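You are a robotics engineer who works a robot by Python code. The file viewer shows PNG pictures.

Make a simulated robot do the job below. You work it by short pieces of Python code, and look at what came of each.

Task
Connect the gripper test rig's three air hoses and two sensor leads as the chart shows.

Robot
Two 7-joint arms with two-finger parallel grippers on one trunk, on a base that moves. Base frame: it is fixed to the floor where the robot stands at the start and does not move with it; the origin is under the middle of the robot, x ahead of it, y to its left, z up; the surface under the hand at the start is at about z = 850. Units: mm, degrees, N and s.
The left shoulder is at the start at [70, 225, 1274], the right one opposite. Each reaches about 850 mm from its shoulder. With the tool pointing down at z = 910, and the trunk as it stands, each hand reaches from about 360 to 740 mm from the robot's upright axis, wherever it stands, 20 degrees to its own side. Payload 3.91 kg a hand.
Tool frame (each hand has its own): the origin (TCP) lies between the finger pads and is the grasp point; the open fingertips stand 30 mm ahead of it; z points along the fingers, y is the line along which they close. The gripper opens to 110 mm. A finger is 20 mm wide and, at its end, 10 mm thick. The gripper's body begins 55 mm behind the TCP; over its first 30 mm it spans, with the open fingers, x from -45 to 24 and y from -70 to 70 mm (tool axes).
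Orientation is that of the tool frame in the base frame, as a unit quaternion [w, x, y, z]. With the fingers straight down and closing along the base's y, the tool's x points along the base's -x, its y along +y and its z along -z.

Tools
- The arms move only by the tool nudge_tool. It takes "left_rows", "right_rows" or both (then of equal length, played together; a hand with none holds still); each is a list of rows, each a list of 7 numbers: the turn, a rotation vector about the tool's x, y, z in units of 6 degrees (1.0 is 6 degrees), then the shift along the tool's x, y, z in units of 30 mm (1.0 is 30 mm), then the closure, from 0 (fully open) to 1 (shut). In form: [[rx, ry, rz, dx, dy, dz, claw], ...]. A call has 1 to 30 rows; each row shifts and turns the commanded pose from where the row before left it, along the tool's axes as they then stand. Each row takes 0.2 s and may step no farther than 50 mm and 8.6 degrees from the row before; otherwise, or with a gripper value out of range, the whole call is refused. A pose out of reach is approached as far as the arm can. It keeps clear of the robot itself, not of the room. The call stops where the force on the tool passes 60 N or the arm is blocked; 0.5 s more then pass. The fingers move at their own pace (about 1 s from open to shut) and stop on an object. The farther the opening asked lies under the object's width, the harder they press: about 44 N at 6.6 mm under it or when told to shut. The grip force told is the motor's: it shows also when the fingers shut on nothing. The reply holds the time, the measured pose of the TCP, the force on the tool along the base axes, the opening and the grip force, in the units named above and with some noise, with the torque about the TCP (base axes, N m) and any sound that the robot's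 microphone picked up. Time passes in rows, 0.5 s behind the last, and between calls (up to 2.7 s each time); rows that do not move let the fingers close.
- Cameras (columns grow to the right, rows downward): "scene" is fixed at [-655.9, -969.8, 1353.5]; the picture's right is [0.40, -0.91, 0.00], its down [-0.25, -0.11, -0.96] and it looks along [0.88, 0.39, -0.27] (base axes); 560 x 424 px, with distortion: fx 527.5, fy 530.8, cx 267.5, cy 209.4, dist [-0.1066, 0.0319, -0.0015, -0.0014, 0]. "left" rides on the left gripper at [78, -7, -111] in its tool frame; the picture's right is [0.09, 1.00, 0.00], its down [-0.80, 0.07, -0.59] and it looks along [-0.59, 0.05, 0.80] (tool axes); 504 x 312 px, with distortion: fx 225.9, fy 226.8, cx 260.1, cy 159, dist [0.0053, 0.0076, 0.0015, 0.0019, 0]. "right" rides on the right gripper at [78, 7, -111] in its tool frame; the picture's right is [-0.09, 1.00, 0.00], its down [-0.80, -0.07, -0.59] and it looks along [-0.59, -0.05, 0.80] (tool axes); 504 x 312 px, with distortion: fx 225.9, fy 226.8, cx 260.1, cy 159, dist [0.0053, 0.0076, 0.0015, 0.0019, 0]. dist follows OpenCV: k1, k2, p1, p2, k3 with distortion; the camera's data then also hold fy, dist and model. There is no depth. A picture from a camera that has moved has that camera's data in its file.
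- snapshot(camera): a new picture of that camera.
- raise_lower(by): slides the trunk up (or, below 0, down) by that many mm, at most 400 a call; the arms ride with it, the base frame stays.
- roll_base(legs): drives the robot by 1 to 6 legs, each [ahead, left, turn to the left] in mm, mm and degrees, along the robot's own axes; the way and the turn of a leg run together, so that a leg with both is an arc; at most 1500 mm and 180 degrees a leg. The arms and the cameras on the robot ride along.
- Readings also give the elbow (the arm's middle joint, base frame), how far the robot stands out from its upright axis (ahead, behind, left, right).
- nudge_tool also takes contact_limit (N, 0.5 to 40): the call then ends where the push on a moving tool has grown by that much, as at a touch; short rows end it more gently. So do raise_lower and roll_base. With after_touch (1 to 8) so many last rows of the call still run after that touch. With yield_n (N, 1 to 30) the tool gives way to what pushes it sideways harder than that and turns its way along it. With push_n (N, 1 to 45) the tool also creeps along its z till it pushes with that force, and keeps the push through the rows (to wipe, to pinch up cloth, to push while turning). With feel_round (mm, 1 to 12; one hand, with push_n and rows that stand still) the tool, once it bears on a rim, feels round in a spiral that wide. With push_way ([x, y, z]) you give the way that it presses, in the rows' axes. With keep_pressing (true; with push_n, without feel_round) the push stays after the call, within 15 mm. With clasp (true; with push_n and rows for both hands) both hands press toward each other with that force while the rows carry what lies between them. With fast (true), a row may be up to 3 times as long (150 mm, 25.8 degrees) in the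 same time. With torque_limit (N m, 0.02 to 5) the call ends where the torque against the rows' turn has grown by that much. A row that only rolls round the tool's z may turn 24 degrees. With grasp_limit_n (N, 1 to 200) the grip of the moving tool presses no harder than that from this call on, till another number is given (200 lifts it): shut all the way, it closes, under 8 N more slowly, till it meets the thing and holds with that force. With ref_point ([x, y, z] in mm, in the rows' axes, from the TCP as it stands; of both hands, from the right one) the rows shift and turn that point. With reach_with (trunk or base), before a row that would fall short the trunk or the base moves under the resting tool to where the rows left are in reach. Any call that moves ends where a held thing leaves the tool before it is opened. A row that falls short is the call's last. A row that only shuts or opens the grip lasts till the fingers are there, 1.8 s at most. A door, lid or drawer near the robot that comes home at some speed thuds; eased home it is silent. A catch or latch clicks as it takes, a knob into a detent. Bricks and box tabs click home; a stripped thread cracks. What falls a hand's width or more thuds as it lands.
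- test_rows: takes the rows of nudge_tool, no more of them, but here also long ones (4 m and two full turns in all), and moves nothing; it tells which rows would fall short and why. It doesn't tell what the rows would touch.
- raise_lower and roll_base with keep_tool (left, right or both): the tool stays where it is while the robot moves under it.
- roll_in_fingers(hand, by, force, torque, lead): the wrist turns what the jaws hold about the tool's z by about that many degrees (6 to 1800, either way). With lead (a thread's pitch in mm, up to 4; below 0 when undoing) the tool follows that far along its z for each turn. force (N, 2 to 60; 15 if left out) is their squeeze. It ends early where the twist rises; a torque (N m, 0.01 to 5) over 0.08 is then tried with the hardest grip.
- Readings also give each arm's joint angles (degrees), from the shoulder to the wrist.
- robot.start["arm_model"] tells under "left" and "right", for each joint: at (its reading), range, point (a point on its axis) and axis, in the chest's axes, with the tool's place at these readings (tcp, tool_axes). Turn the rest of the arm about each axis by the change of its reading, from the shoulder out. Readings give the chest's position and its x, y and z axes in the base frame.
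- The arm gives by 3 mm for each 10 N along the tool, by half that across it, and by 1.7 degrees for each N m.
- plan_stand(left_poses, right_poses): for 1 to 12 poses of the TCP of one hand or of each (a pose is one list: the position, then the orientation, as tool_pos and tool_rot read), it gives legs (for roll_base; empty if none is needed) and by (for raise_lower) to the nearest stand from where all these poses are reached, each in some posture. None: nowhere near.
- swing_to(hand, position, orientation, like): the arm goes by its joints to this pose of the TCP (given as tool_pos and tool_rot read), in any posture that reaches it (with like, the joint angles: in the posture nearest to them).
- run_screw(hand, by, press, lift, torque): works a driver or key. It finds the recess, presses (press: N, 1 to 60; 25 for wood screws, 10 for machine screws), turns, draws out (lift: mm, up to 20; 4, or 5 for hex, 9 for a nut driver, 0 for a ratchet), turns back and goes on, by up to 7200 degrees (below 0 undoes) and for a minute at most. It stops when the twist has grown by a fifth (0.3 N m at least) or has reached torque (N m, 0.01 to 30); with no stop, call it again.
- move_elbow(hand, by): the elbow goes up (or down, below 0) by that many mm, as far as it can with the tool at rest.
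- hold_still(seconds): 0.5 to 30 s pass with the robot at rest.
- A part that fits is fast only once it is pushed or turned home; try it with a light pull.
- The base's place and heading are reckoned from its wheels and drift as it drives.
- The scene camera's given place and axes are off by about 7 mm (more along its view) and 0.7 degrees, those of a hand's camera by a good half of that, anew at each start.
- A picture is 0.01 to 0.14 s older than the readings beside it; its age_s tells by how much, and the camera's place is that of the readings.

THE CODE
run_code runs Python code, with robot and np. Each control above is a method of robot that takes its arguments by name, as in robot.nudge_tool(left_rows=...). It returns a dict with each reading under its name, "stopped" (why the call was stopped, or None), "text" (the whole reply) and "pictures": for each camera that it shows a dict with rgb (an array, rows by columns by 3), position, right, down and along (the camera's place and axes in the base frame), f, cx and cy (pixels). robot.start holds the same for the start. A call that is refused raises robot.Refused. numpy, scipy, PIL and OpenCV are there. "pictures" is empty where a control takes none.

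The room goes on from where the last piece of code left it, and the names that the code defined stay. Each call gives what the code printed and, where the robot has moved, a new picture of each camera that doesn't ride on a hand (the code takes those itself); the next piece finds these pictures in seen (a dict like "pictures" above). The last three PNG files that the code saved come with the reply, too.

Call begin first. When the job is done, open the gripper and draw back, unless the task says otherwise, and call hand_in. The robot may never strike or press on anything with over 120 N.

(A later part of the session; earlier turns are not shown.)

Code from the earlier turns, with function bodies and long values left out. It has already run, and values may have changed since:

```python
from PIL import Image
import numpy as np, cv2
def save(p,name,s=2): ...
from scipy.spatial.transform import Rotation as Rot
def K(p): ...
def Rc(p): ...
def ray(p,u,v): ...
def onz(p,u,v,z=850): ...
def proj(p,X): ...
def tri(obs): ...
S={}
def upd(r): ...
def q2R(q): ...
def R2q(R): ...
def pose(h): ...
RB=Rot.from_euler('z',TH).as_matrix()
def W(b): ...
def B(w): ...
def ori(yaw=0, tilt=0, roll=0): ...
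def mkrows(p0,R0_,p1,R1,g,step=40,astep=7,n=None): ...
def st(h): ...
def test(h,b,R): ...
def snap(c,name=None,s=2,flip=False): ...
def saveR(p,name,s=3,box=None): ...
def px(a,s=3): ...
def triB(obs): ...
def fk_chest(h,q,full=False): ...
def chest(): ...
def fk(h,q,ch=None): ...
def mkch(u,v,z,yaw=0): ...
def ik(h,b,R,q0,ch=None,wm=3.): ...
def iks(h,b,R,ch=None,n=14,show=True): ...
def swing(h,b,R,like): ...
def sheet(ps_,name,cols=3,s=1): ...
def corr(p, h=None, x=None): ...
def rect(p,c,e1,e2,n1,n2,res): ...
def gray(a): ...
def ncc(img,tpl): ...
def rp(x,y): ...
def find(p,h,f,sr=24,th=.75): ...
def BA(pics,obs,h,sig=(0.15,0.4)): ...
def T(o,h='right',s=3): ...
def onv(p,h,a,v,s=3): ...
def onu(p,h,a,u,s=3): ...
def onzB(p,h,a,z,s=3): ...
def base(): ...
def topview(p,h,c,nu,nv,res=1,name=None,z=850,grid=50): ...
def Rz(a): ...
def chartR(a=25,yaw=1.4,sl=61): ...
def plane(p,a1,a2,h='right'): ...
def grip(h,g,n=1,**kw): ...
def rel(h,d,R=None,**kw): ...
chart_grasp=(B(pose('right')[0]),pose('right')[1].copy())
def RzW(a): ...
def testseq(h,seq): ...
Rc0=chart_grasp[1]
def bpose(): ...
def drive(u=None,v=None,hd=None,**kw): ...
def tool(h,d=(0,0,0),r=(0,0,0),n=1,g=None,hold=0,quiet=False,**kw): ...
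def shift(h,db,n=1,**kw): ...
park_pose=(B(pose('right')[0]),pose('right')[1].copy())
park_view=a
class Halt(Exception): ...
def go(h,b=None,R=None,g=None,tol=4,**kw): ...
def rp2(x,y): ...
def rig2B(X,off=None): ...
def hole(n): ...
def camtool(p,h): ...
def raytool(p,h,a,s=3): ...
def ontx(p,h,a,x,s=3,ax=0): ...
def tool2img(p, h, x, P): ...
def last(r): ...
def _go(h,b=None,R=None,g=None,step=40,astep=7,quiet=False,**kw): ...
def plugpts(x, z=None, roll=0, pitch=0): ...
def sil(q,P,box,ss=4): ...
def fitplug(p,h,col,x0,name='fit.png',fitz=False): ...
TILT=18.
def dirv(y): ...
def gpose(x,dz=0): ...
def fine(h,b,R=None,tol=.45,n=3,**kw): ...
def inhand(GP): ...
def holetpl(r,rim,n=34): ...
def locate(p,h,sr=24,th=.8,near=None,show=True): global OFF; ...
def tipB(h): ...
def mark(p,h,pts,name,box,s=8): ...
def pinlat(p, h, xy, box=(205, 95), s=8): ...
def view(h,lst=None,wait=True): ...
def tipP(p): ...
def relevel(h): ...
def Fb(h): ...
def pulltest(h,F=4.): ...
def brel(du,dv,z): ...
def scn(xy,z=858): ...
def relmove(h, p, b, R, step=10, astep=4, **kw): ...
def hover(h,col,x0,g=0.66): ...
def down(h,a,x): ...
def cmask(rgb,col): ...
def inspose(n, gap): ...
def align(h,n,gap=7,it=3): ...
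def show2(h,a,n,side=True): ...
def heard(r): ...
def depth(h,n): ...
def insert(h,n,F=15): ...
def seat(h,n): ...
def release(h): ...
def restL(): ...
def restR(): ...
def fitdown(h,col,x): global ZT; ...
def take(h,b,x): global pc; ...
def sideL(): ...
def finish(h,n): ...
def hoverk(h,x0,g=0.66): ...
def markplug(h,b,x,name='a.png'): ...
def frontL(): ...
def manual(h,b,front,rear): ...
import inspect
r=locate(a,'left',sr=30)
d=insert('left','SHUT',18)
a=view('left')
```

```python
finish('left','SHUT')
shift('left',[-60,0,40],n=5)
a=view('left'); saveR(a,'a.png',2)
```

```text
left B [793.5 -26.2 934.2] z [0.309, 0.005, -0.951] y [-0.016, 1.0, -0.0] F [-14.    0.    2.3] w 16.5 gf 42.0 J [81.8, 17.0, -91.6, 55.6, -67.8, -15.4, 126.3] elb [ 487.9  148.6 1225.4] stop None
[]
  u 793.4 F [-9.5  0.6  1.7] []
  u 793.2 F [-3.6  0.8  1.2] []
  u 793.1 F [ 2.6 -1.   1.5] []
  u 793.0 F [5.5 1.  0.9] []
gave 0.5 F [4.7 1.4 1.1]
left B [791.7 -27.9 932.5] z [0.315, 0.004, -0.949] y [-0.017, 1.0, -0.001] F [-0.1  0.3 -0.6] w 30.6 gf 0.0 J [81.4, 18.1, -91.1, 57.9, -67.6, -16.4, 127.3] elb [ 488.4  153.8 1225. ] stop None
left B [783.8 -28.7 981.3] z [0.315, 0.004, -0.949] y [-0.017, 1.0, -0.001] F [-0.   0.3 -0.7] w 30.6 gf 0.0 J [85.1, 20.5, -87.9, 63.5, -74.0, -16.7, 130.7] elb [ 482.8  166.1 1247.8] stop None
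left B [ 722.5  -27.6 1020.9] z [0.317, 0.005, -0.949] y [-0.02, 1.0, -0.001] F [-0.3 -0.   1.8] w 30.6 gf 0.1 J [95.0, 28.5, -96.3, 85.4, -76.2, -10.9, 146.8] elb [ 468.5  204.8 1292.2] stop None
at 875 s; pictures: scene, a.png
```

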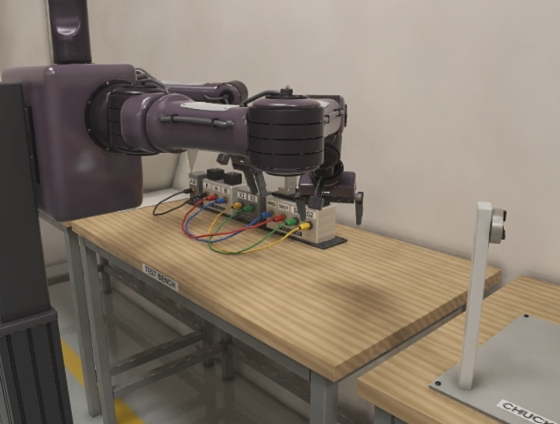

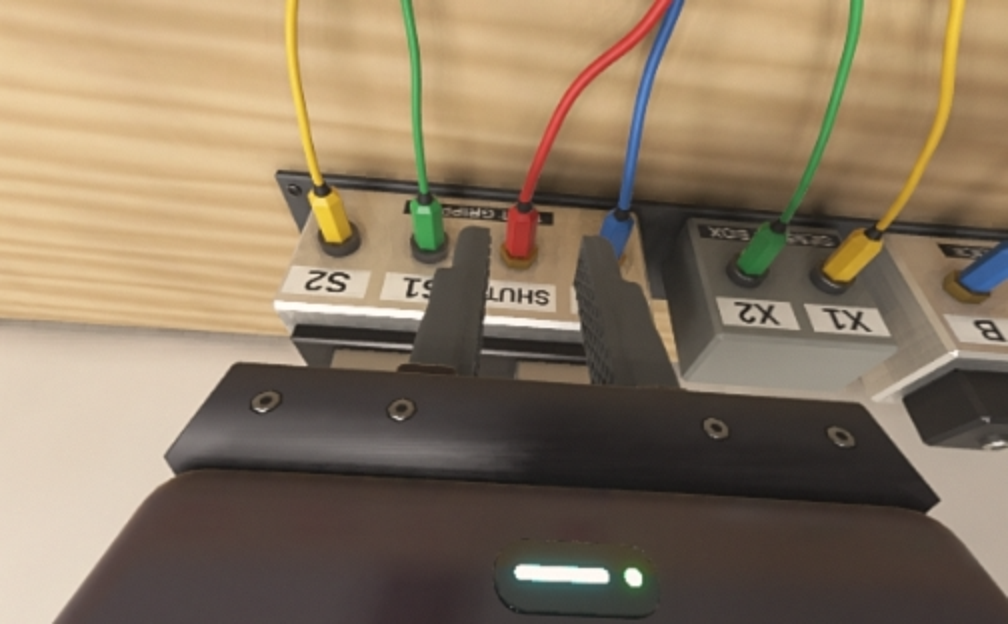

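```python
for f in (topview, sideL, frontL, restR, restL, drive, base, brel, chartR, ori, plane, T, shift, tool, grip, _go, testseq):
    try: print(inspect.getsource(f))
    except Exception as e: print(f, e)
print(base())
wp=[([660,60,1090],ori(0,10)),([640,200,1120],ori(0,5))]
print(testseq('left',wp))
```

```text
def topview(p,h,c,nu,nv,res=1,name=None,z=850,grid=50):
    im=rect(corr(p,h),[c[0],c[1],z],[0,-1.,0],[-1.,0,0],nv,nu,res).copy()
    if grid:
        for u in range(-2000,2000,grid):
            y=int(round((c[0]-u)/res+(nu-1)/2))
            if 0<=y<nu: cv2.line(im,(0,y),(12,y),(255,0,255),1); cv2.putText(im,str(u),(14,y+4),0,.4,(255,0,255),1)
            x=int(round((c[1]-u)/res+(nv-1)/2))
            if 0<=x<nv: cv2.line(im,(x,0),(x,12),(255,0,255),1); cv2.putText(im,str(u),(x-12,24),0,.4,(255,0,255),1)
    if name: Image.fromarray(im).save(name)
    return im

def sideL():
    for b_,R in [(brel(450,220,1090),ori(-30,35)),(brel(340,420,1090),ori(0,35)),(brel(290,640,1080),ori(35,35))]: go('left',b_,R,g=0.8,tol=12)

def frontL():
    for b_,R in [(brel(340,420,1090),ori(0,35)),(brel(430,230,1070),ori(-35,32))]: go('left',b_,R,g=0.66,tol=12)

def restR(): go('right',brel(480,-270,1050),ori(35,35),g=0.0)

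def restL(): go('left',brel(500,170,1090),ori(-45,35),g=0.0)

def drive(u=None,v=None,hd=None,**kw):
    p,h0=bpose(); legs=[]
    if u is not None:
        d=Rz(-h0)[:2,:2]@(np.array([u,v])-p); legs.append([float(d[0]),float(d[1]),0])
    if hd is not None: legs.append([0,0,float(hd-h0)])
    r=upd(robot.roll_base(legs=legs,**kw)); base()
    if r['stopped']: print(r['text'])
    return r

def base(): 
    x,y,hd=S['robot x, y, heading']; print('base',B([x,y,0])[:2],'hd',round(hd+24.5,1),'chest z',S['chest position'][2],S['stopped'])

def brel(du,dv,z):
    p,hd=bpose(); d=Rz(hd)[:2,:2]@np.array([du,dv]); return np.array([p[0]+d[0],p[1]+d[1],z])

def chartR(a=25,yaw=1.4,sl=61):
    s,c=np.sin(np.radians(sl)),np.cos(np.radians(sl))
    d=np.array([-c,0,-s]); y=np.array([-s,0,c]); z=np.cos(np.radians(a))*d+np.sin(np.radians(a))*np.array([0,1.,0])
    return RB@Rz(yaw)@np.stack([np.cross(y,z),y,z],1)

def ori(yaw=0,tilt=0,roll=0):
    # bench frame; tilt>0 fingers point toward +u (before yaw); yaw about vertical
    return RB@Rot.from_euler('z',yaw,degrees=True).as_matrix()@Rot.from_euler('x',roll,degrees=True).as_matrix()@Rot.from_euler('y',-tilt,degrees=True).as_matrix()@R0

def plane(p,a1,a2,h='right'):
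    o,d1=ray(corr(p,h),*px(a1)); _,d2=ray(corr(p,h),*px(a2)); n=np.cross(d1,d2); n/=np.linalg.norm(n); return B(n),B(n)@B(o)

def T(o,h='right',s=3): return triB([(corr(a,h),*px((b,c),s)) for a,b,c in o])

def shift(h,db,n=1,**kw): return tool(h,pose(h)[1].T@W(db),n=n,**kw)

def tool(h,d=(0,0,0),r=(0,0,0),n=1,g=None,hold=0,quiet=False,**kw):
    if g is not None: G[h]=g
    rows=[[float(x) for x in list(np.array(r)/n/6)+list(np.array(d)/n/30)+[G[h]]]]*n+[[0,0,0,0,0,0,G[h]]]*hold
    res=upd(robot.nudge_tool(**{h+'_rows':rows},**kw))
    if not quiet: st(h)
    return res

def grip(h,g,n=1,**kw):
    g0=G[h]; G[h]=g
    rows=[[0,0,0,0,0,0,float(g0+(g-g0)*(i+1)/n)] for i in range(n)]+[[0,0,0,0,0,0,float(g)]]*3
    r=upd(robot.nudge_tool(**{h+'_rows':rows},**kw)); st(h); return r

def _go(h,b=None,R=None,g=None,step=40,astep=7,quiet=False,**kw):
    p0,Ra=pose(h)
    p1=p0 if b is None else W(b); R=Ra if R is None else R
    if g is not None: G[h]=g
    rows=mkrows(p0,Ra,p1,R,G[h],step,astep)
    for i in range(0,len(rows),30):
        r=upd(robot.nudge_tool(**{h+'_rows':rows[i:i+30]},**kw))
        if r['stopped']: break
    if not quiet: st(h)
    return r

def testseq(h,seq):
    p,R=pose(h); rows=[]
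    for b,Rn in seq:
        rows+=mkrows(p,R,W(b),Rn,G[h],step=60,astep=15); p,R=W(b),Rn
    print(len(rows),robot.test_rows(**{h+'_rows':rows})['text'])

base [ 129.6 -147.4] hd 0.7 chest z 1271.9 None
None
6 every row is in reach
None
at 875 s; pictures: scene
```

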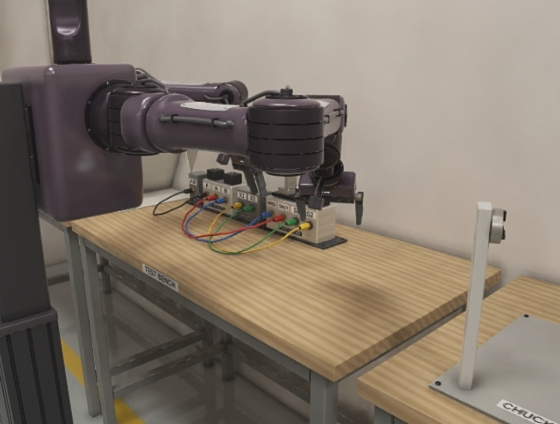

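```python
sv=[]
go('left',[660,60,1090],ori(0,10),g=0.0); view('left',sv)
go('left',[640,200,1120],ori(0,5)); view('left',sv)
go('left',[620,330,1120],ori(0,5)); view('left',sv)
topview(sv[1],'left',(660,200),500,900,1,'a.png')
topview(sv[2],'left',(660,330),500,900,1,'b.png')
saveR(sv[2],'c.png',2)
```

```text
left B [ 662.4   59.8 1090.7] z [0.175, 0.004, -0.985] y [-0.003, 1.0, 0.003] F [-0.3  0.3  0.7] w 109.8 gf 0.1 J [120.9, 40.6, -116.7, 100.0, -74.6, 13.0, 147.0] elb [ 407.8  260.8 1385.1] stop None
left B [ 641.   201.4 1119.6] z [0.083, -0.007, -0.997] y [0.004, 1.0, -0.006] F [ 0.3  0.  -0.5] w 109.8 gf 0.0 J [132.4, 53.7, -128.8, 94.0, -81.2, 20.9, 123.9] elb [ 346.5  309.  1389.1] stop None
left B [ 619.5  329.7 1120.7] z [0.085, 0.002, -0.996] y [0.004, 1.0, 0.002] F [ 0.7 -0.3  0.1] w 109.8 gf 0.2 J [140.3, 63.1, -139.3, 83.9, -84.6, 19.3, 102.6] elb [ 300.7  338.7 1372.3] stop None
at 882 s; pictures: scene, a.png, b.png, c.png
```

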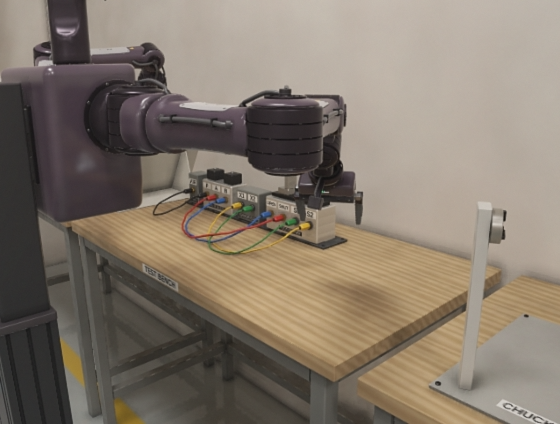

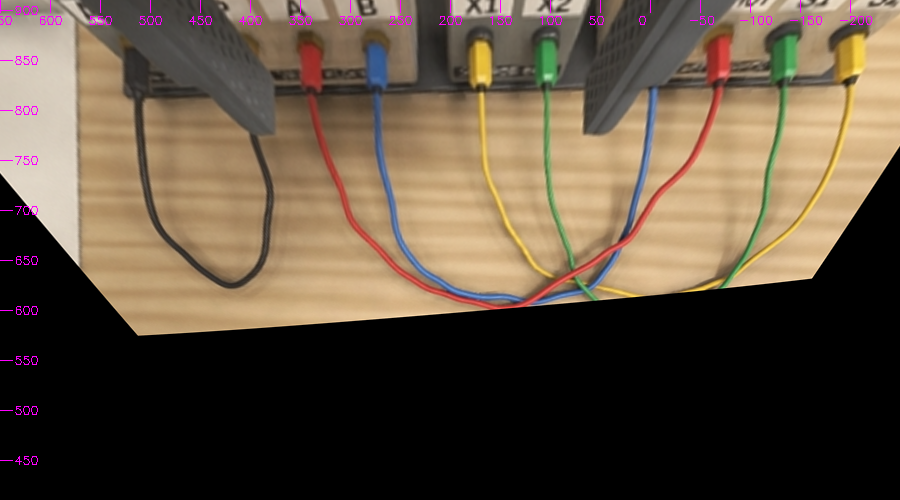

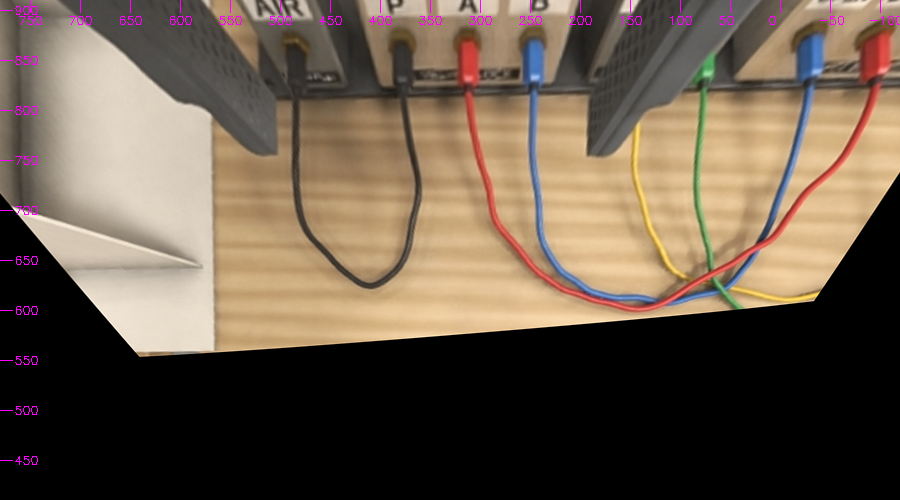

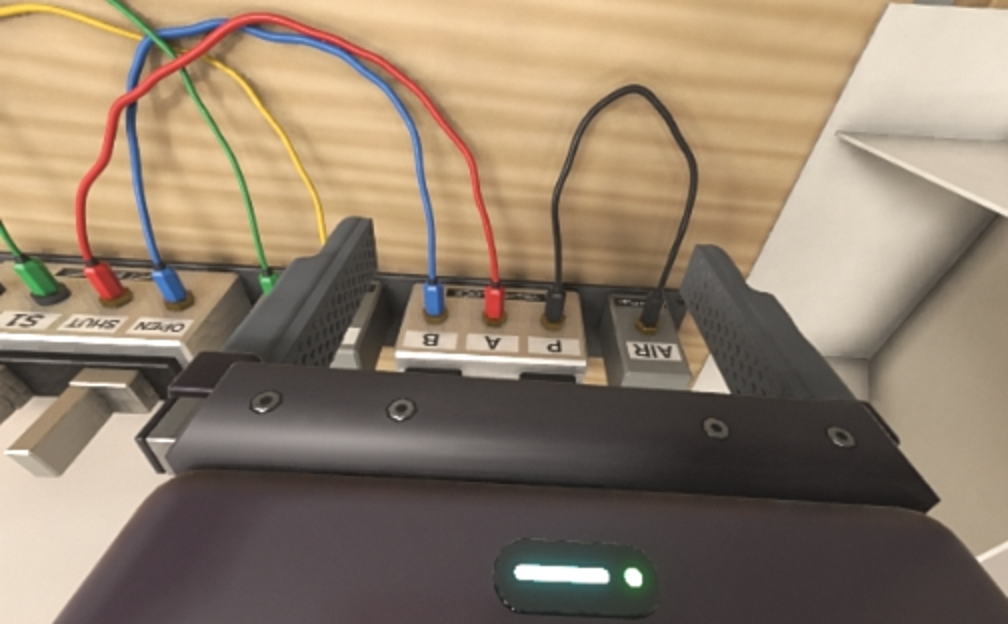

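```python
wp=[(brel(340,420,1090),ori(0,35)),(brel(290,640,1080),ori(35,35))]
testseq('left',wp)
for b_,R in wp: go('left',b_,R,g=0.8,tol=12)
r=upd(robot.raise_lower(by=160)); base(); st('left'); st('right')
print(park_pose[0], chart_grasp[0])
print(S['text'][-900:] if 'text' in S else '')
```

```text
7 left hand would fall short: row 1, 2, 3, 4, 5, 6, 7 (row 1: joint 3, 5 at its end (1 is at the shoulder); short by 17.0 mm and 3.0 degrees; another posture of the arm reaches the last pose; with reach_with the robot looks for a place from which the rows are in reach)
left B [ 582.5  315.6 1112.2] z [0.205, 0.004, -0.979] y [-0.002, 1.0, 0.004] F [ 0.3 -0.3  0.1] w 21.9 gf 0.0 J [155.0, 76.6, -146.1, 100.3, -84.3, 9.6, 108.3] elb [ 245.5  367.6 1336.7] stop None
 84.8, -88.6, 123.4, -54.2, -2.8, 92.9]
right_elbow: [-46.4, -714.4, 1269.5]
left joints allow a turn about the tool's z of: [280.0, -60.0]
trunk travel left (down, up): [-766.0, 174.0]
robot x, y, heading: [56.8, -188.0, -23.8]
stands out: [536.0, 265.0, 583.0, 589.0]
chest position: [60.3, -190.2, 1272.8]
chest axes: [[0.9138, -0.4061, -0.0026], [0.4061, 0.9138, -0.0004], [0.0025, -0.0007, 1.0]]
Traceback (most recent call last):
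  File "code127", line 3, in <module>
    for b_,R in wp: go('left',b_,R,g=0.8,tol=12)
                    ~~^^^^^^^^^^^^^^^^^^^^^^^^^^
  File "code42", line 9, in go
    if e>tol: print(r['text'][-400:]); raise Halt('short by %.1f'%e)
                                       ^^^^^^^^^^^^^^^^^^^^^^^^^^^^^
Halt: short by 126.2
at 883 s; pictures: scene
```

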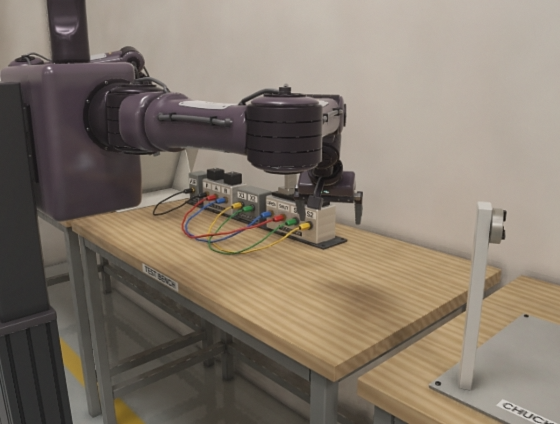

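```python
go('left',[640,200,1120],ori(0,10),tol=12)
go('left',[650,70,1100],ori(-15,25),tol=12)
r=upd(robot.move_elbow(hand='left',by=-150)); st('left')
wp=[(brel(450,220,1090),ori(-30,35)),(brel(340,420,1090),ori(0,35)),(brel(290,640,1080),ori(35,35))]
testseq('left',wp)
```

```text
left B [ 641.6  200.1 1119.9] z [0.178, -0.002, -0.984] y [-0.003, 1.0, -0.002] F [ 0.2 -0.   0.2] w 21.9 gf 0.0 J [136.1, 57.3, -131.4, 100.2, -76.4, 16.5, 127.6] elb [ 326.8  321.3 1391.8] stop None
left B [ 648.5   70.7 1100. ] z [0.41, -0.105, -0.906] y [0.256, 0.967, 0.004] F [ 0.5 -1.1  1. ] w 21.9 gf 0.0 J [128.8, 54.5, -122.8, 116.4, -62.1, 1.4, 135.0] elb [ 351.2  312.7 1379.9] stop None
left B [ 648.6   70.3 1099.8] z [0.41, -0.105, -0.906] y [0.256, 0.967, 0.004] F [-0.5 -0.2 -1.2] w 21.9 gf 0.0 J [94.9, 58.5, -80.8, 113.4, -81.9, -8.6, 128.8] elb [ 370.6  324.6 1288.1] stop None
10 every row is in reach
at 888 s; pictures: scene
```

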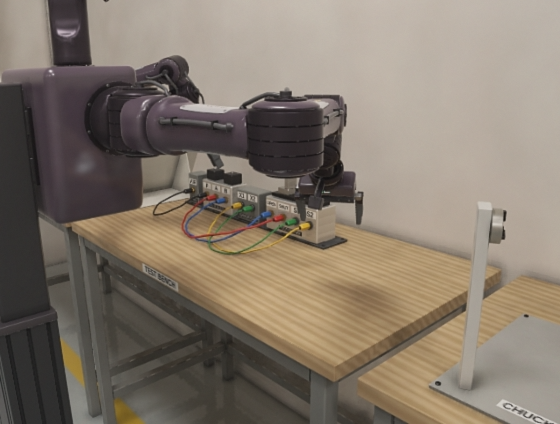

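```python
sideL()
r=upd(robot.raise_lower(by=160)); base(); st('left'); st('right')
print(park_pose[0], chart_grasp[0])
a=view('left'); saveR(a,'a.png',2)
```

```text
left B [ 576.9   77.6 1091. ] z [0.492, -0.287, -0.822] y [0.506, 0.863, 0.001] F [0.8 0.4 0.4] w 21.9 gf 0.2 J [88.4, 81.3, -78.0, 133.8, -65.2, -6.1, 111.4] elb [ 258.5  372.5 1271.3] stop None
left B [ 464.1  277.  1090.4] z [0.577, -0.007, -0.817] y [-0.0, 1.0, -0.008] F [-1.4  0.4  0.4] w 21.9 gf 0.1 J [91.0, 127.7, -81.8, 141.1, -61.7, -1.5, 104.3] elb [  27.2  324.9 1275.2] stop None
left B [ 411.3  494.6 1079. ] z [0.469, 0.335, -0.817] y [-0.578, 0.816, 0.003] F [-0.2 -0.3 -0.3] w 21.9 gf 0.0 J [88.7, 131.0, -85.0, 114.6, -59.8, -8.6, 106.4] elb [  14.2  317.6 1280.2] stop None
base [ 129.6 -147.4] hd 0.7 chest z 1431.1 None
left B [ 412.   495.7 1238.6] z [0.469, 0.335, -0.817] y [-0.578, 0.816, 0.003] F [0.3 0.7 0.4] w 21.9 gf 0.1 J [88.1, 131.0, -84.1, 114.6, -60.0, -8.2, 106.7] elb [  14.9  315.2 1437.1] stop None
right B [ 614.1 -413.  1208.9] z [0.469, 0.332, -0.819] y [-0.575, 0.818, 0.002] F [ 0.7 -0.   0.3] w 110.1 gf 0.2 J [87.1, 84.6, -87.7, 123.1, -54.6, -2.6, 93.0] elb [ 251.7 -666.5 1428.5] stop None
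[ 778.5  606.2 1101.7] [ 707.9  324.  1102.2]
at 896 s; pictures: scene, a.png
```

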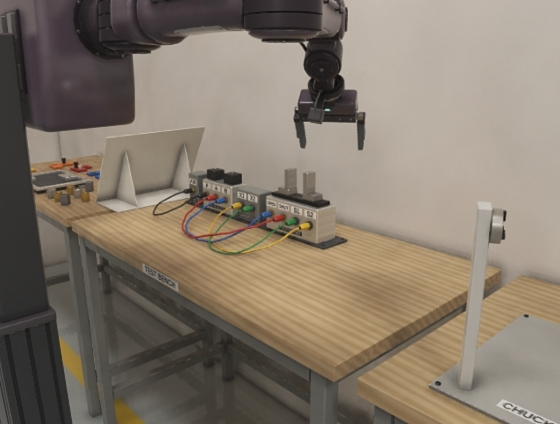

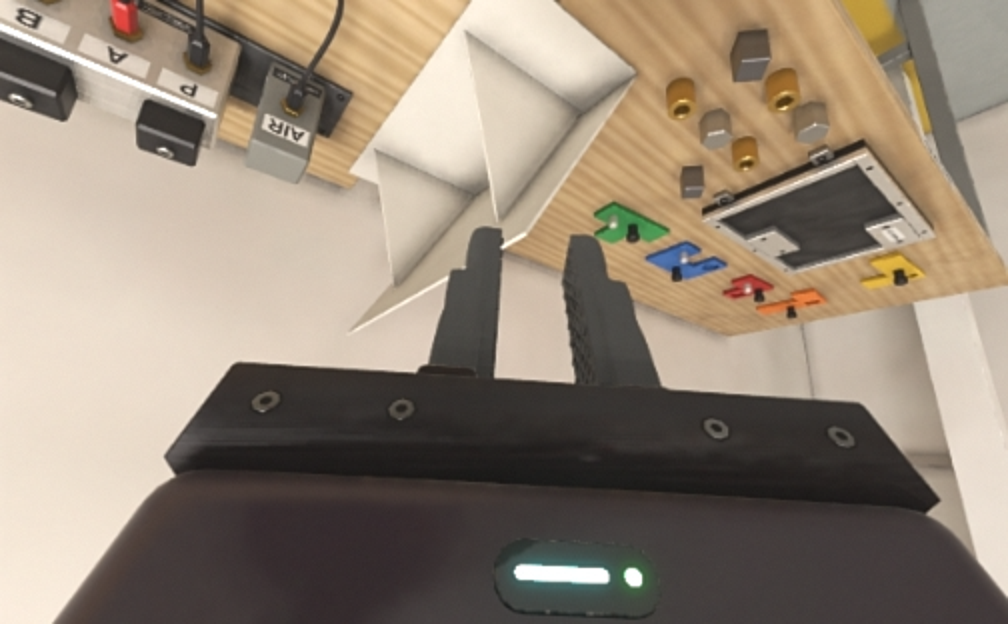

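```python
drive(104.5,733,0.0)
st('right'); st('left')
pb,pR=park_pose
zt=B(pR[:,2]); print(zt, B(pR[:,1]), B(pR[:,0]))
pre=np.array(pb)+[0,12,0]-110*zt
print(pre)
testseq('right',[(np.array([620,480,1240]),pR),(pre,pR)])
saveR(park_view,'a.png',2)
```

```text
base [110.8 733.8] hd 0.0 chest z 1430.5 None
right B [ 589.   467.1 1211.1] z [0.473, 0.329, -0.817] y [-0.569, 0.823, 0.003] F [-0.1  0.3  0.8] w 110.1 gf 0.0 J [87.1, 84.6, -87.6, 123.2, -54.6, -2.6, 93.1] elb [ 229.3  216.  1430.2] stop None
left B [ 394.  1380.  1239.6] z [0.472, 0.332, -0.817] y [-0.571, 0.821, 0.004] F [ 0.6 -0.5 -0.5] w 21.9 gf 0.0 J [88.1, 131.0, -84.0, 114.6, -60.1, -8.1, 106.7] elb [  -3.5 1200.1 1437.2] stop None
[ 0.5  0.4 -0.7] [0.  0.9 0.5] [-0.8  0.3 -0.5]
[ 720.3  571.2 1182.3]
7 every row is in reach
at 902 s; pictures: scene, a.png
```

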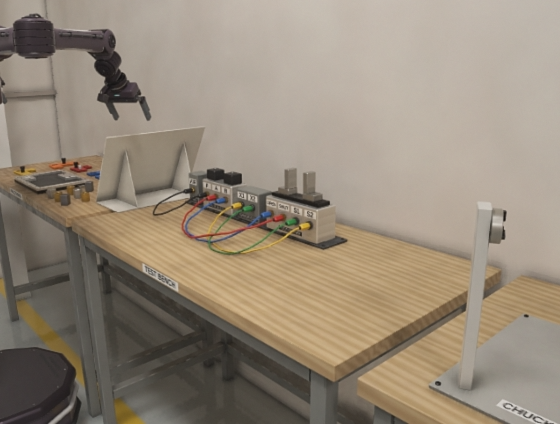

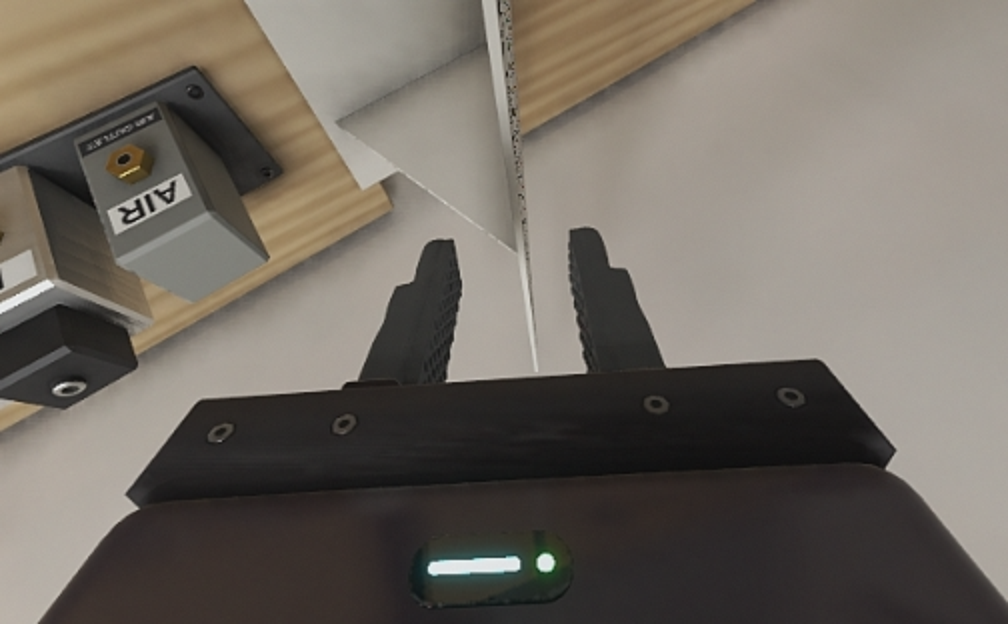

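```python
go('right',[620,480,1240],pR,g=0.4,tol=8)
v1=view('right')
go('right',pre,pR,step=25,tol=8)
v2=view('right'); saveR(v2,'b.png',2); saveR(v1,'a.png',2)
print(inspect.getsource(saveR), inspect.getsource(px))
```

```text
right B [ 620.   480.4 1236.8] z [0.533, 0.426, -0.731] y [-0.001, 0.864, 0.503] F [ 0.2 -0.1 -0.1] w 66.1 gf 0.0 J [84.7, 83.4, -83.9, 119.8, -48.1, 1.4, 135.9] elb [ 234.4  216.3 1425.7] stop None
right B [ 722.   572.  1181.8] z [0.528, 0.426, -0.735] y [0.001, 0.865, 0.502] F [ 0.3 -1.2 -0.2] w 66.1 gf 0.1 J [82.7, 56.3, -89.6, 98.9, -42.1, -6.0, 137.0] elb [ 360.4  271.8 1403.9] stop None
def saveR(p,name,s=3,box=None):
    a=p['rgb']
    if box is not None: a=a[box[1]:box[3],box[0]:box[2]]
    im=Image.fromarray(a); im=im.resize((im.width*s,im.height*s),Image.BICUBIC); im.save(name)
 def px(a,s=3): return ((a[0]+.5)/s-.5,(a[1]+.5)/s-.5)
at 908 s; pictures: scene, b.png, a.png
```

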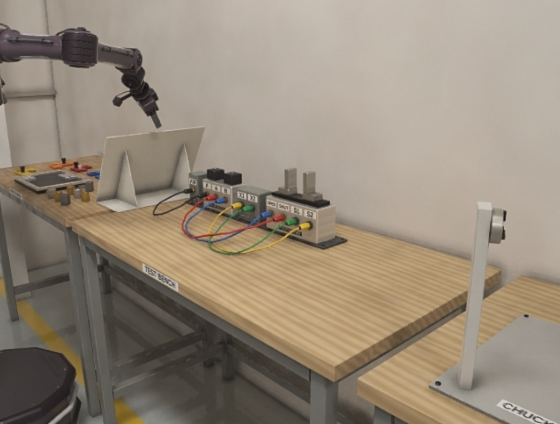

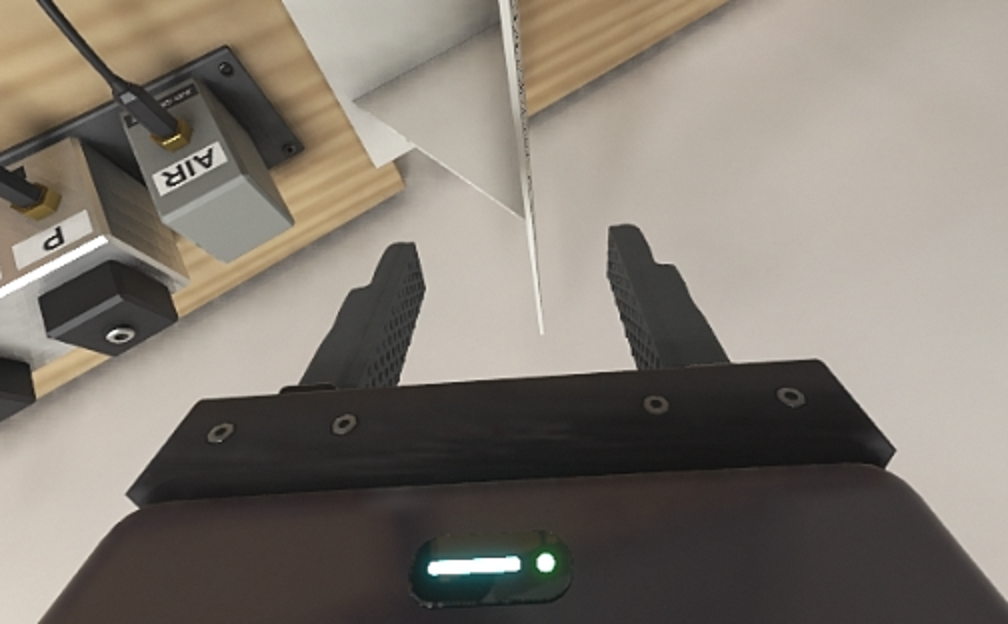

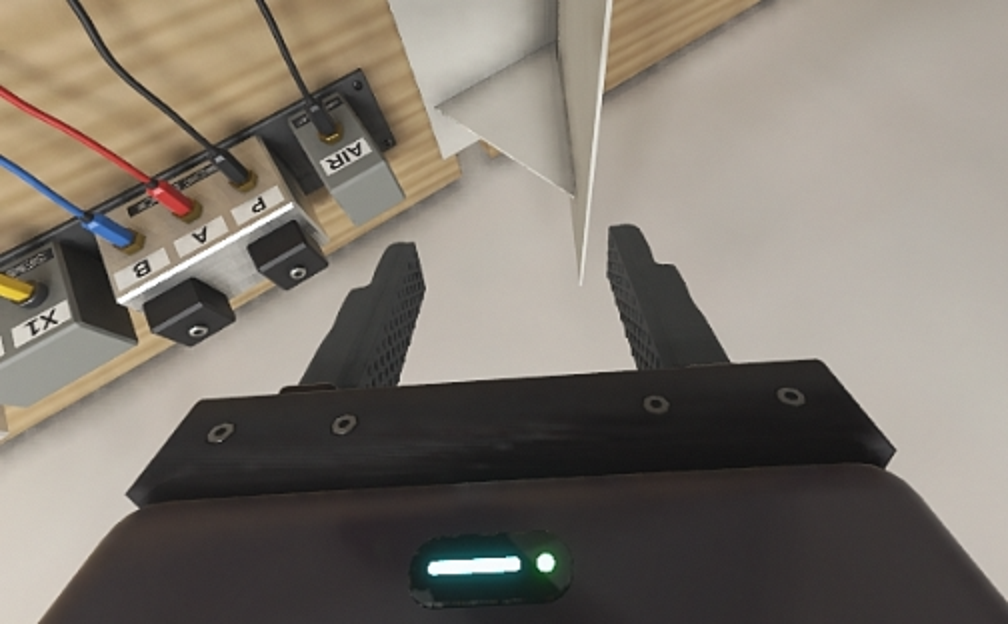

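```python
def oz(p,xy,z,s=2,h='right'):
    o,d=ray(corr(p,h),*px(xy,s)); t=(z-o[2])/d[2]; return B(o+t*d)
prs=[((195,92),(226,69),858),((268,173),(289,149),858),((361,189),(375,167),853),((337,121),(351,101),853),((537,372),(542,334),1111),((68,388),(121,335),997)]
for a_,b_,z in prs:
    A_=oz(park_view,a_,z); B_=oz(v2,b_,z); print(A_,B_,B_-A_)
print(B(park_view['tp']) if 'tp' in park_view else park_view.keys(), pb-70*zt)
```

```text
[828.7 497.9 858. ] [821.6 516.4 858. ] [-7.1 18.4  0. ]
[911.4 498.8 858. ] [904.2 518.  858. ] [-7.1 19.2  0. ]
[983.8 558.4 853. ] [975.8 579.6 853. ] [-8.  21.2  0. ]
[901.8 571.5 853. ] [893.7 588.5 853. ] [-8.1 17.   0. ]
[ 996.7  601.5 1111. ] [ 986.2  623.1 1111. ] [-10.5  21.6   0. ]
[857.8 353.2 997. ] [854.9 372.4 997. ] [-3.  19.2  0. ]
[ 742.2  573.9 1152.9] [ 741.4  576.3 1153. ]
at 908 s; pictures: none, as the robot has not moved
```

```python
tgt=np.array(pb)+[-8,19,0]; Rt=RB@Rz(0.6)@RB.T@pR
print(np.allclose(W([1,0,0]),RB@np.array([1,0,0])))
zt=B(Rt[:,2])
go('right',tgt-70*zt,Rt,step=15,g=0.6,contact_limit=4)
v3=view('right'); saveR(v3,'a.png',2)
Image.fromarray(((v3['rgb'].astype(int)+park_view['rgb'])//2).astype(np.uint8)).resize((1512,936),Image.BICUBIC).save('b.png')
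```

```text
True
right B [ 732.2  595.9 1153.8] z [0.521, 0.439, -0.732] y [-0.005, 0.859, 0.512] F [-0.1  0.7  0.5] w 44.5 gf 0.1 J [79.5, 51.4, -90.1, 94.7, -38.8, -7.2, 135.7] elb [ 378.7  289.8 1390.8] stop None
at 911 s; pictures: scene, a.png, b.png
```

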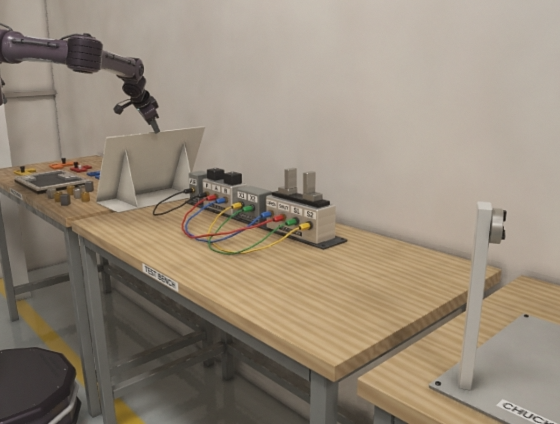

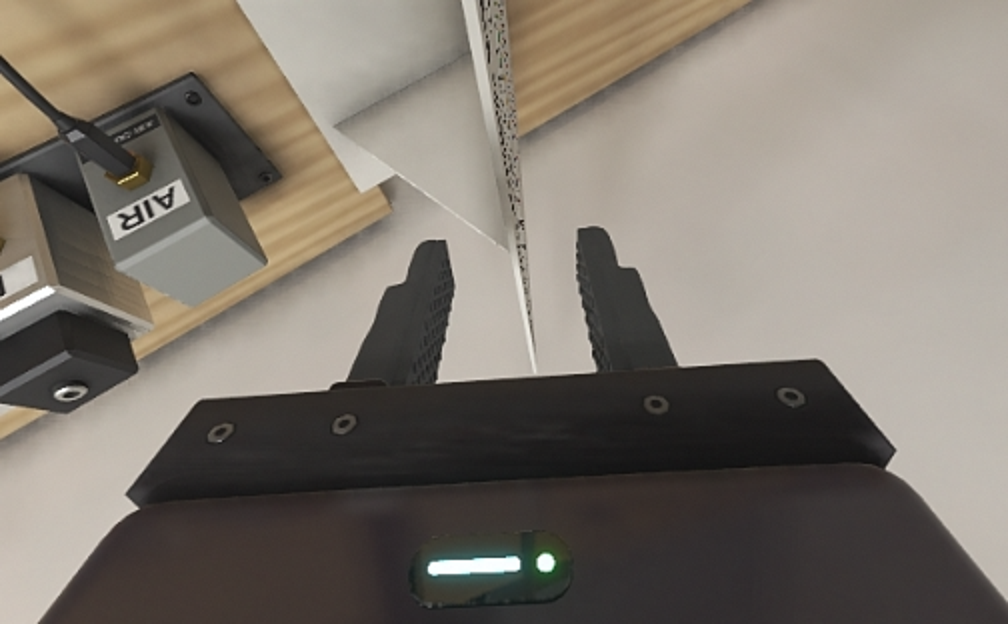

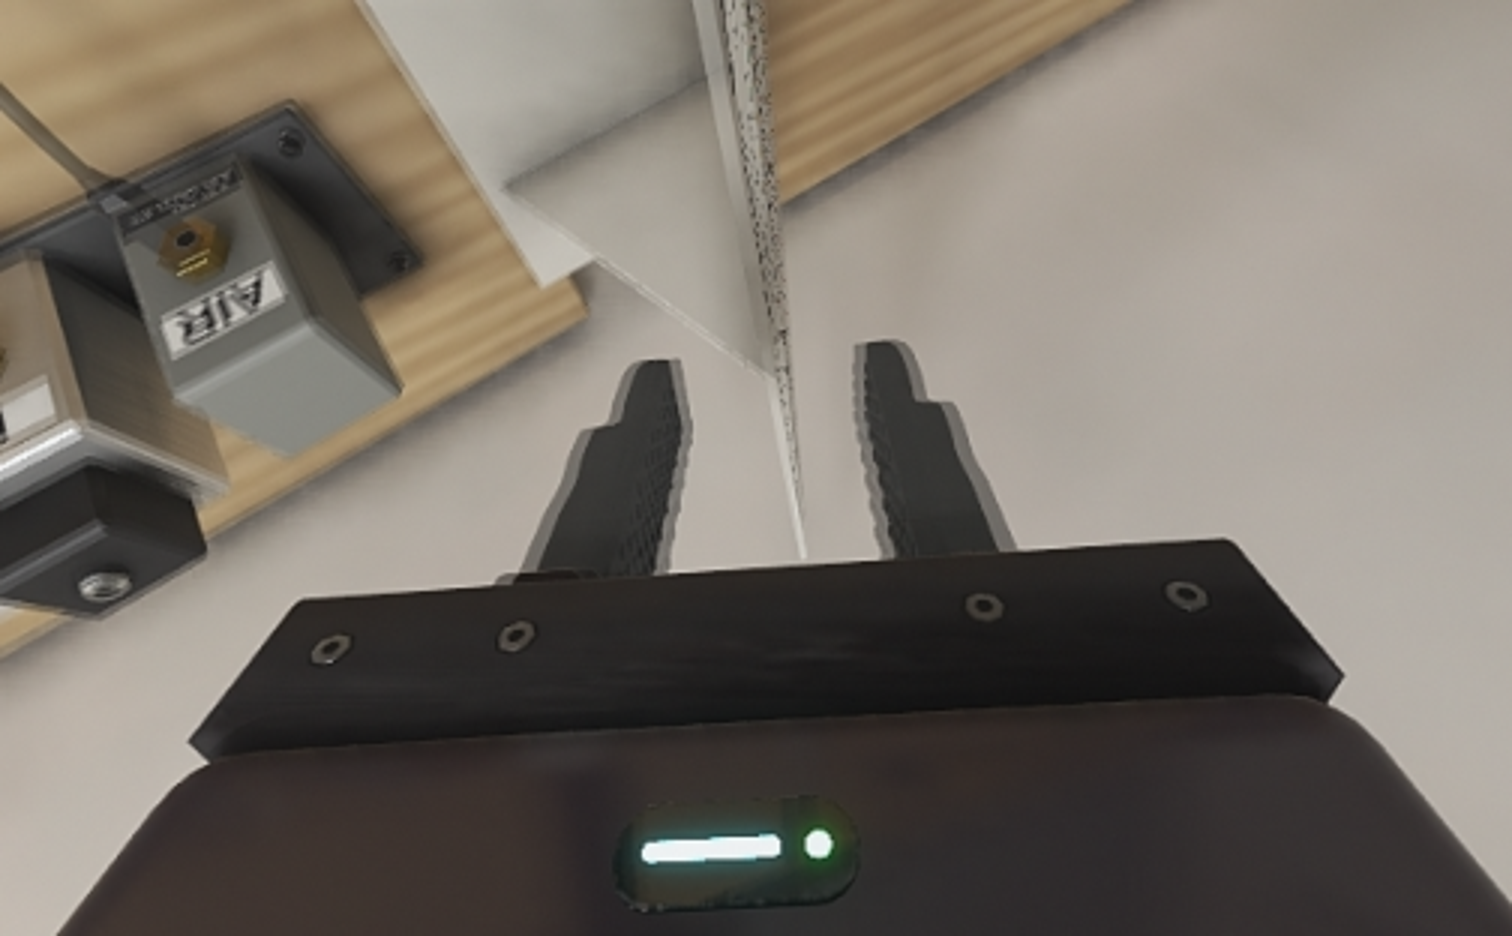

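```python
tgt2=tgt-2.2*B(Rt[:,1])
go('right',tgt2-40*zt,Rt,step=10,contact_limit=3)
r=go('right',tgt2,Rt,step=8,contact_limit=3); print(r['stopped'])
v4=view('right'); saveR(v4,'a.png',2)
```

```text
right B [ 748.3  606.6 1130.6] z [0.529, 0.428, -0.733] y [-0.01, 0.867, 0.499] F [-1.2 -0.4 -0.5] w 44.5 gf 0.1 J [77.3, 46.7, -91.8, 88.7, -35.3, -7.8, 133.1] elb [ 395.7  312.3 1383.5] stop None
right B [ 770.6  622.3 1101.1] z [0.521, 0.429, -0.738] y [-0.002, 0.865, 0.501] F [-0.4  0.5 -0.7] w 44.5 gf 0.2 J [74.6, 40.2, -92.1, 79.8, -32.9, -6.4, 130.9] elb [ 410.9  335.  1368.2] stop None
None
at 915 s; pictures: scene, a.png
```

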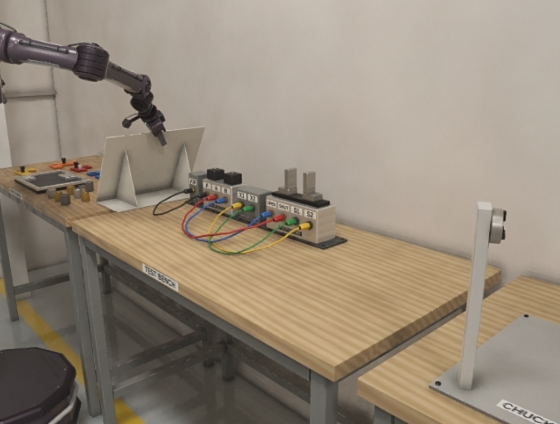

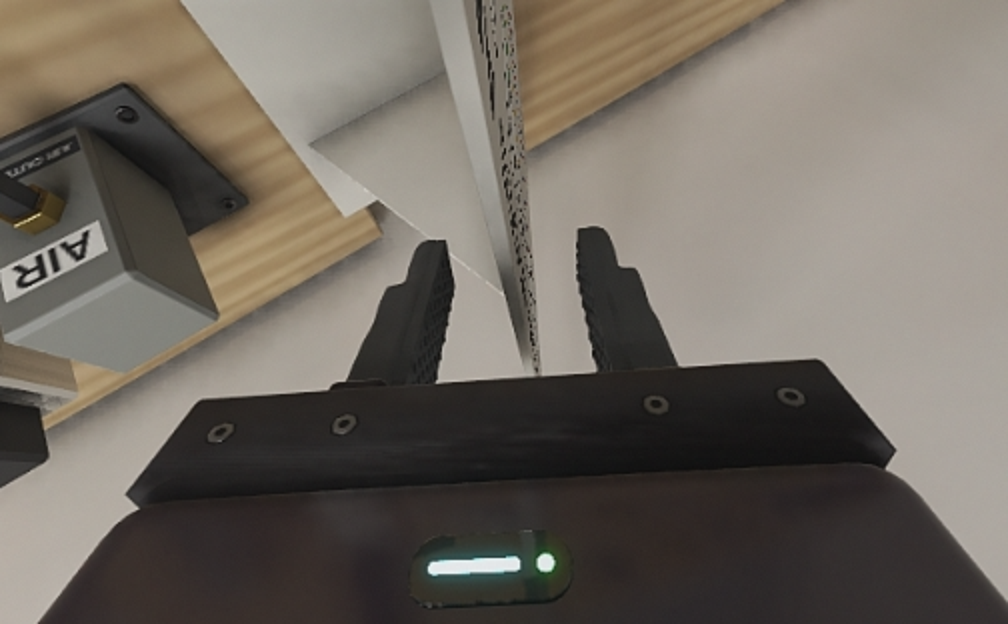

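```python
grip('right',0.88,5); grip('right',1.0,8)
g2=(B(pose('right')[0]),pose('right')[1].copy())
shift('right',[0,0,25],n=8,hold=3)
v5=view('right'); saveR(v5,'a.png',2); print(Fb('right'))
```

```text
right B [ 771.3  622.2 1101. ] z [0.525, 0.433, -0.733] y [-0.01, 0.864, 0.503] F [ 0.5 -0.4 -0.1] w 13.4 gf 0.1 J [74.5, 40.2, -92.0, 79.7, -32.9, -6.3, 130.8] elb [ 410.4  334.2 1369.3] stop None
right B [ 771.1  621.8 1101.3] z [0.521, 0.432, -0.736] y [-0.009, 0.865, 0.502] F [0.6 0.8 2.8] w 2.8 gf 43.7 J [74.5, 40.1, -91.8, 79.6, -33.0, -6.2, 130.5] elb [ 410.4  334.2 1369.3] stop None
right B [ 771.6  621.  1124.3] z [0.519, 0.431, -0.738] y [-0.004, 0.865, 0.502] F [ 0.3  0.  -2.9] w 2.8 gf 43.7 J [76.3, 41.3, -90.1, 81.8, -36.4, -6.4, 132.0] elb [ 412.2  328.2 1376.2] stop None
[ 0.9  0.9 -3.2]
at 925 s; pictures: scene, a.png
```

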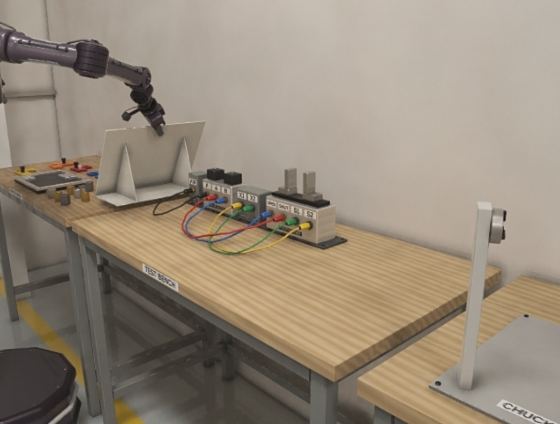

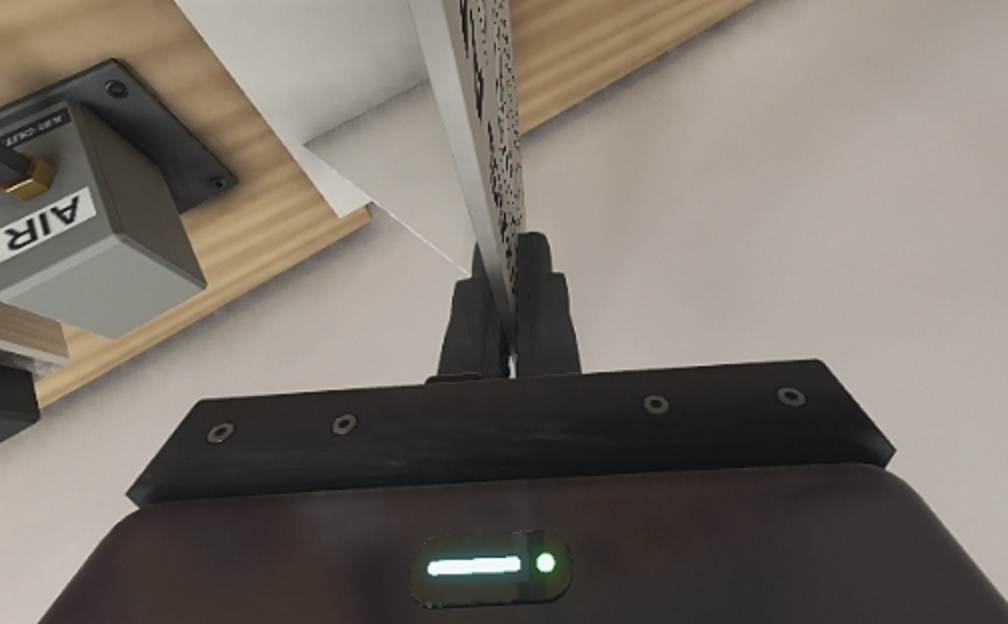

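```python
Rg=pose('right')[1].copy()
testseq('right',[([765,630,1190],Rt),([757,636,1265],Rt)])
go('right',[765,630,1190],Rt,step=12,tol=6)
go('right',[757,636,1265],Rt,step=12,tol=6)
print(Fb('right'))
drive(hd=23)
drive(105,509)
st('right'); st('left')
```

```text
4 every row is in reach
right B [ 765.2  630.5 1190.8] z [0.528, 0.434, -0.73] y [-0.009, 0.863, 0.506] F [-0.  -0.2 -1.9] w 2.8 gf 44.4 J [83.1, 43.2, -88.0, 87.9, -43.7, -7.1, 138.0] elb [ 413.8  320.  1401.7] stop None
right B [ 756.   638.  1265.8] z [0.528, 0.434, -0.73] y [-0.009, 0.863, 0.506] F [-0.2  0.  -3.1] w 2.8 gf 44.4 J [91.8, 43.7, -85.7, 91.2, -52.7, -4.5, 144.6] elb [ 411.4  318.  1432.2] stop None
[-0.2  0.  -3.1]
base [108.3 737.1] hd 23.4 chest z 1422.8 None
base [107.7 503.4] hd 23.7 chest z 1423.4 None
right B [ 739.9  669.3 1263.7] z [0.309, 0.61, -0.729] y [-0.354, 0.786, 0.507] F [-1.   0.3 -3.3] w 2.8 gf 43.6 J [91.8, 43.7, -85.7, 91.0, -52.6, -4.4, 144.4] elb [ 547.5  242.4 1430.9] stop None
left B [ 109.8 1205.6 1239.9] z [0.297, 0.496, -0.816] y [-0.853, 0.521, 0.007] F [ 0.1 -0.4 -0.1] w 21.9 gf 0.1 J [87.0, 131.3, -82.3, 114.8, -60.5, -7.2, 107.2] elb [-184.9  886.5 1436. ] stop None
at 932 s; pictures: scene
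```

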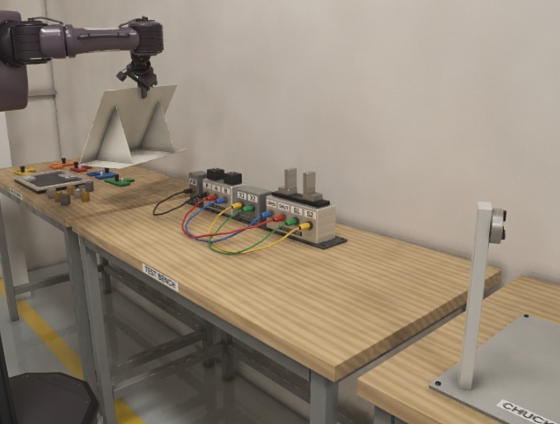

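```python
drive(hd=46)
drive(104,268)
st('right')
def RZ(a): return RB@Rz(a)@RB.T
print(np.round(Rot.from_matrix(RB.T@pose('right')[1]@Rc0.T@RB).as_rotvec(degrees=True),1))
seq=[([620,470,1270],RZ(-25)@Rc0),([570,360,1200],RZ(-6)@Rc0),([555,325,1130],Rc0),([555,325,1102],Rc0),([680,325,1102],Rc0)]
testseq('right',seq)
```

```text
base [106.3 501.9] hd 46.2 chest z 1423.2 None
base [101.1 272.1] hd 46.0 chest z 1422.8 None
right B [ 623.   662.3 1266. ] z [0.053, 0.682, -0.73] y [-0.629, 0.59, 0.506] F [ 0.5 -0.6 -3. ] w 2.8 gf 43.6 J [91.7, 43.9, -85.7, 91.1, -52.6, -4.3, 144.3] elb [ 608.3  191.8 1432.1] stop None
[  0.5  -0.  -45.4]
13 every row is in reach
at 936 s; pictures: scene
```

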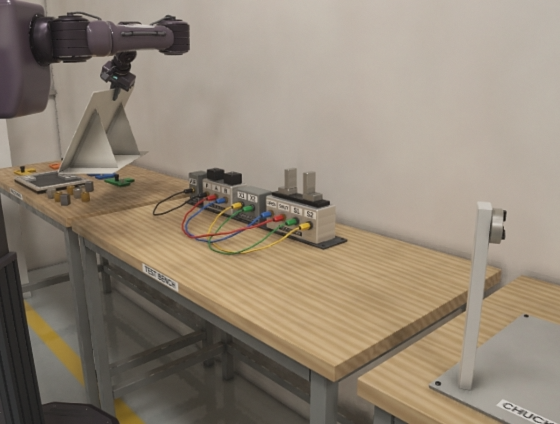

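```python
go('right',*seq[0],step=15,astep=3,tol=8)
go('right',*seq[1],step=15,astep=3,tol=8)
go('right',[555,325,1160],Rc0,step=10,astep=3,tol=8)
v6=view('right'); saveR(v6,'a.png',2)
r=locate(v6,'right',sr=40,th=.7,near=700)
topview(v6,'right',(660,330),500,900,1,'b.png')
```

```text
right B [ 618.3  470.6 1268.2] z [-0.186, 0.652, -0.735] y [-0.795, 0.34, 0.503] F [-1.   0.3 -3.5] w 2.8 gf 43.8 J [88.2, 78.4, -81.3, 112.6, -56.2, 18.9, 119.9] elb [ 574.5   20.5 1434. ] stop None
right B [ 571.9  361.5 1200.6] z [-0.388, 0.558, -0.733] y [-0.861, 0.064, 0.504] F [-0.2  0.  -3. ] w 2.8 gf 43.8 J [79.4, 93.9, -85.2, 119.4, -56.3, 31.0, 92.1] elb [ 526.2  -43.7 1432.7] stop None
right B [ 555.1  326.2 1159.6] z [-0.45, 0.504, -0.738] y [-0.862, -0.029, 0.506] F [-0.4 -0.2 -2.9] w 2.8 gf 43.7 J [76.2, 96.5, -89.6, 119.1, -56.5, 32.4, 80.3] elb [ 518.7  -55.7 1431.6] stop None
locate: too few []
at 945 s; pictures: scene, a.png, b.png
```

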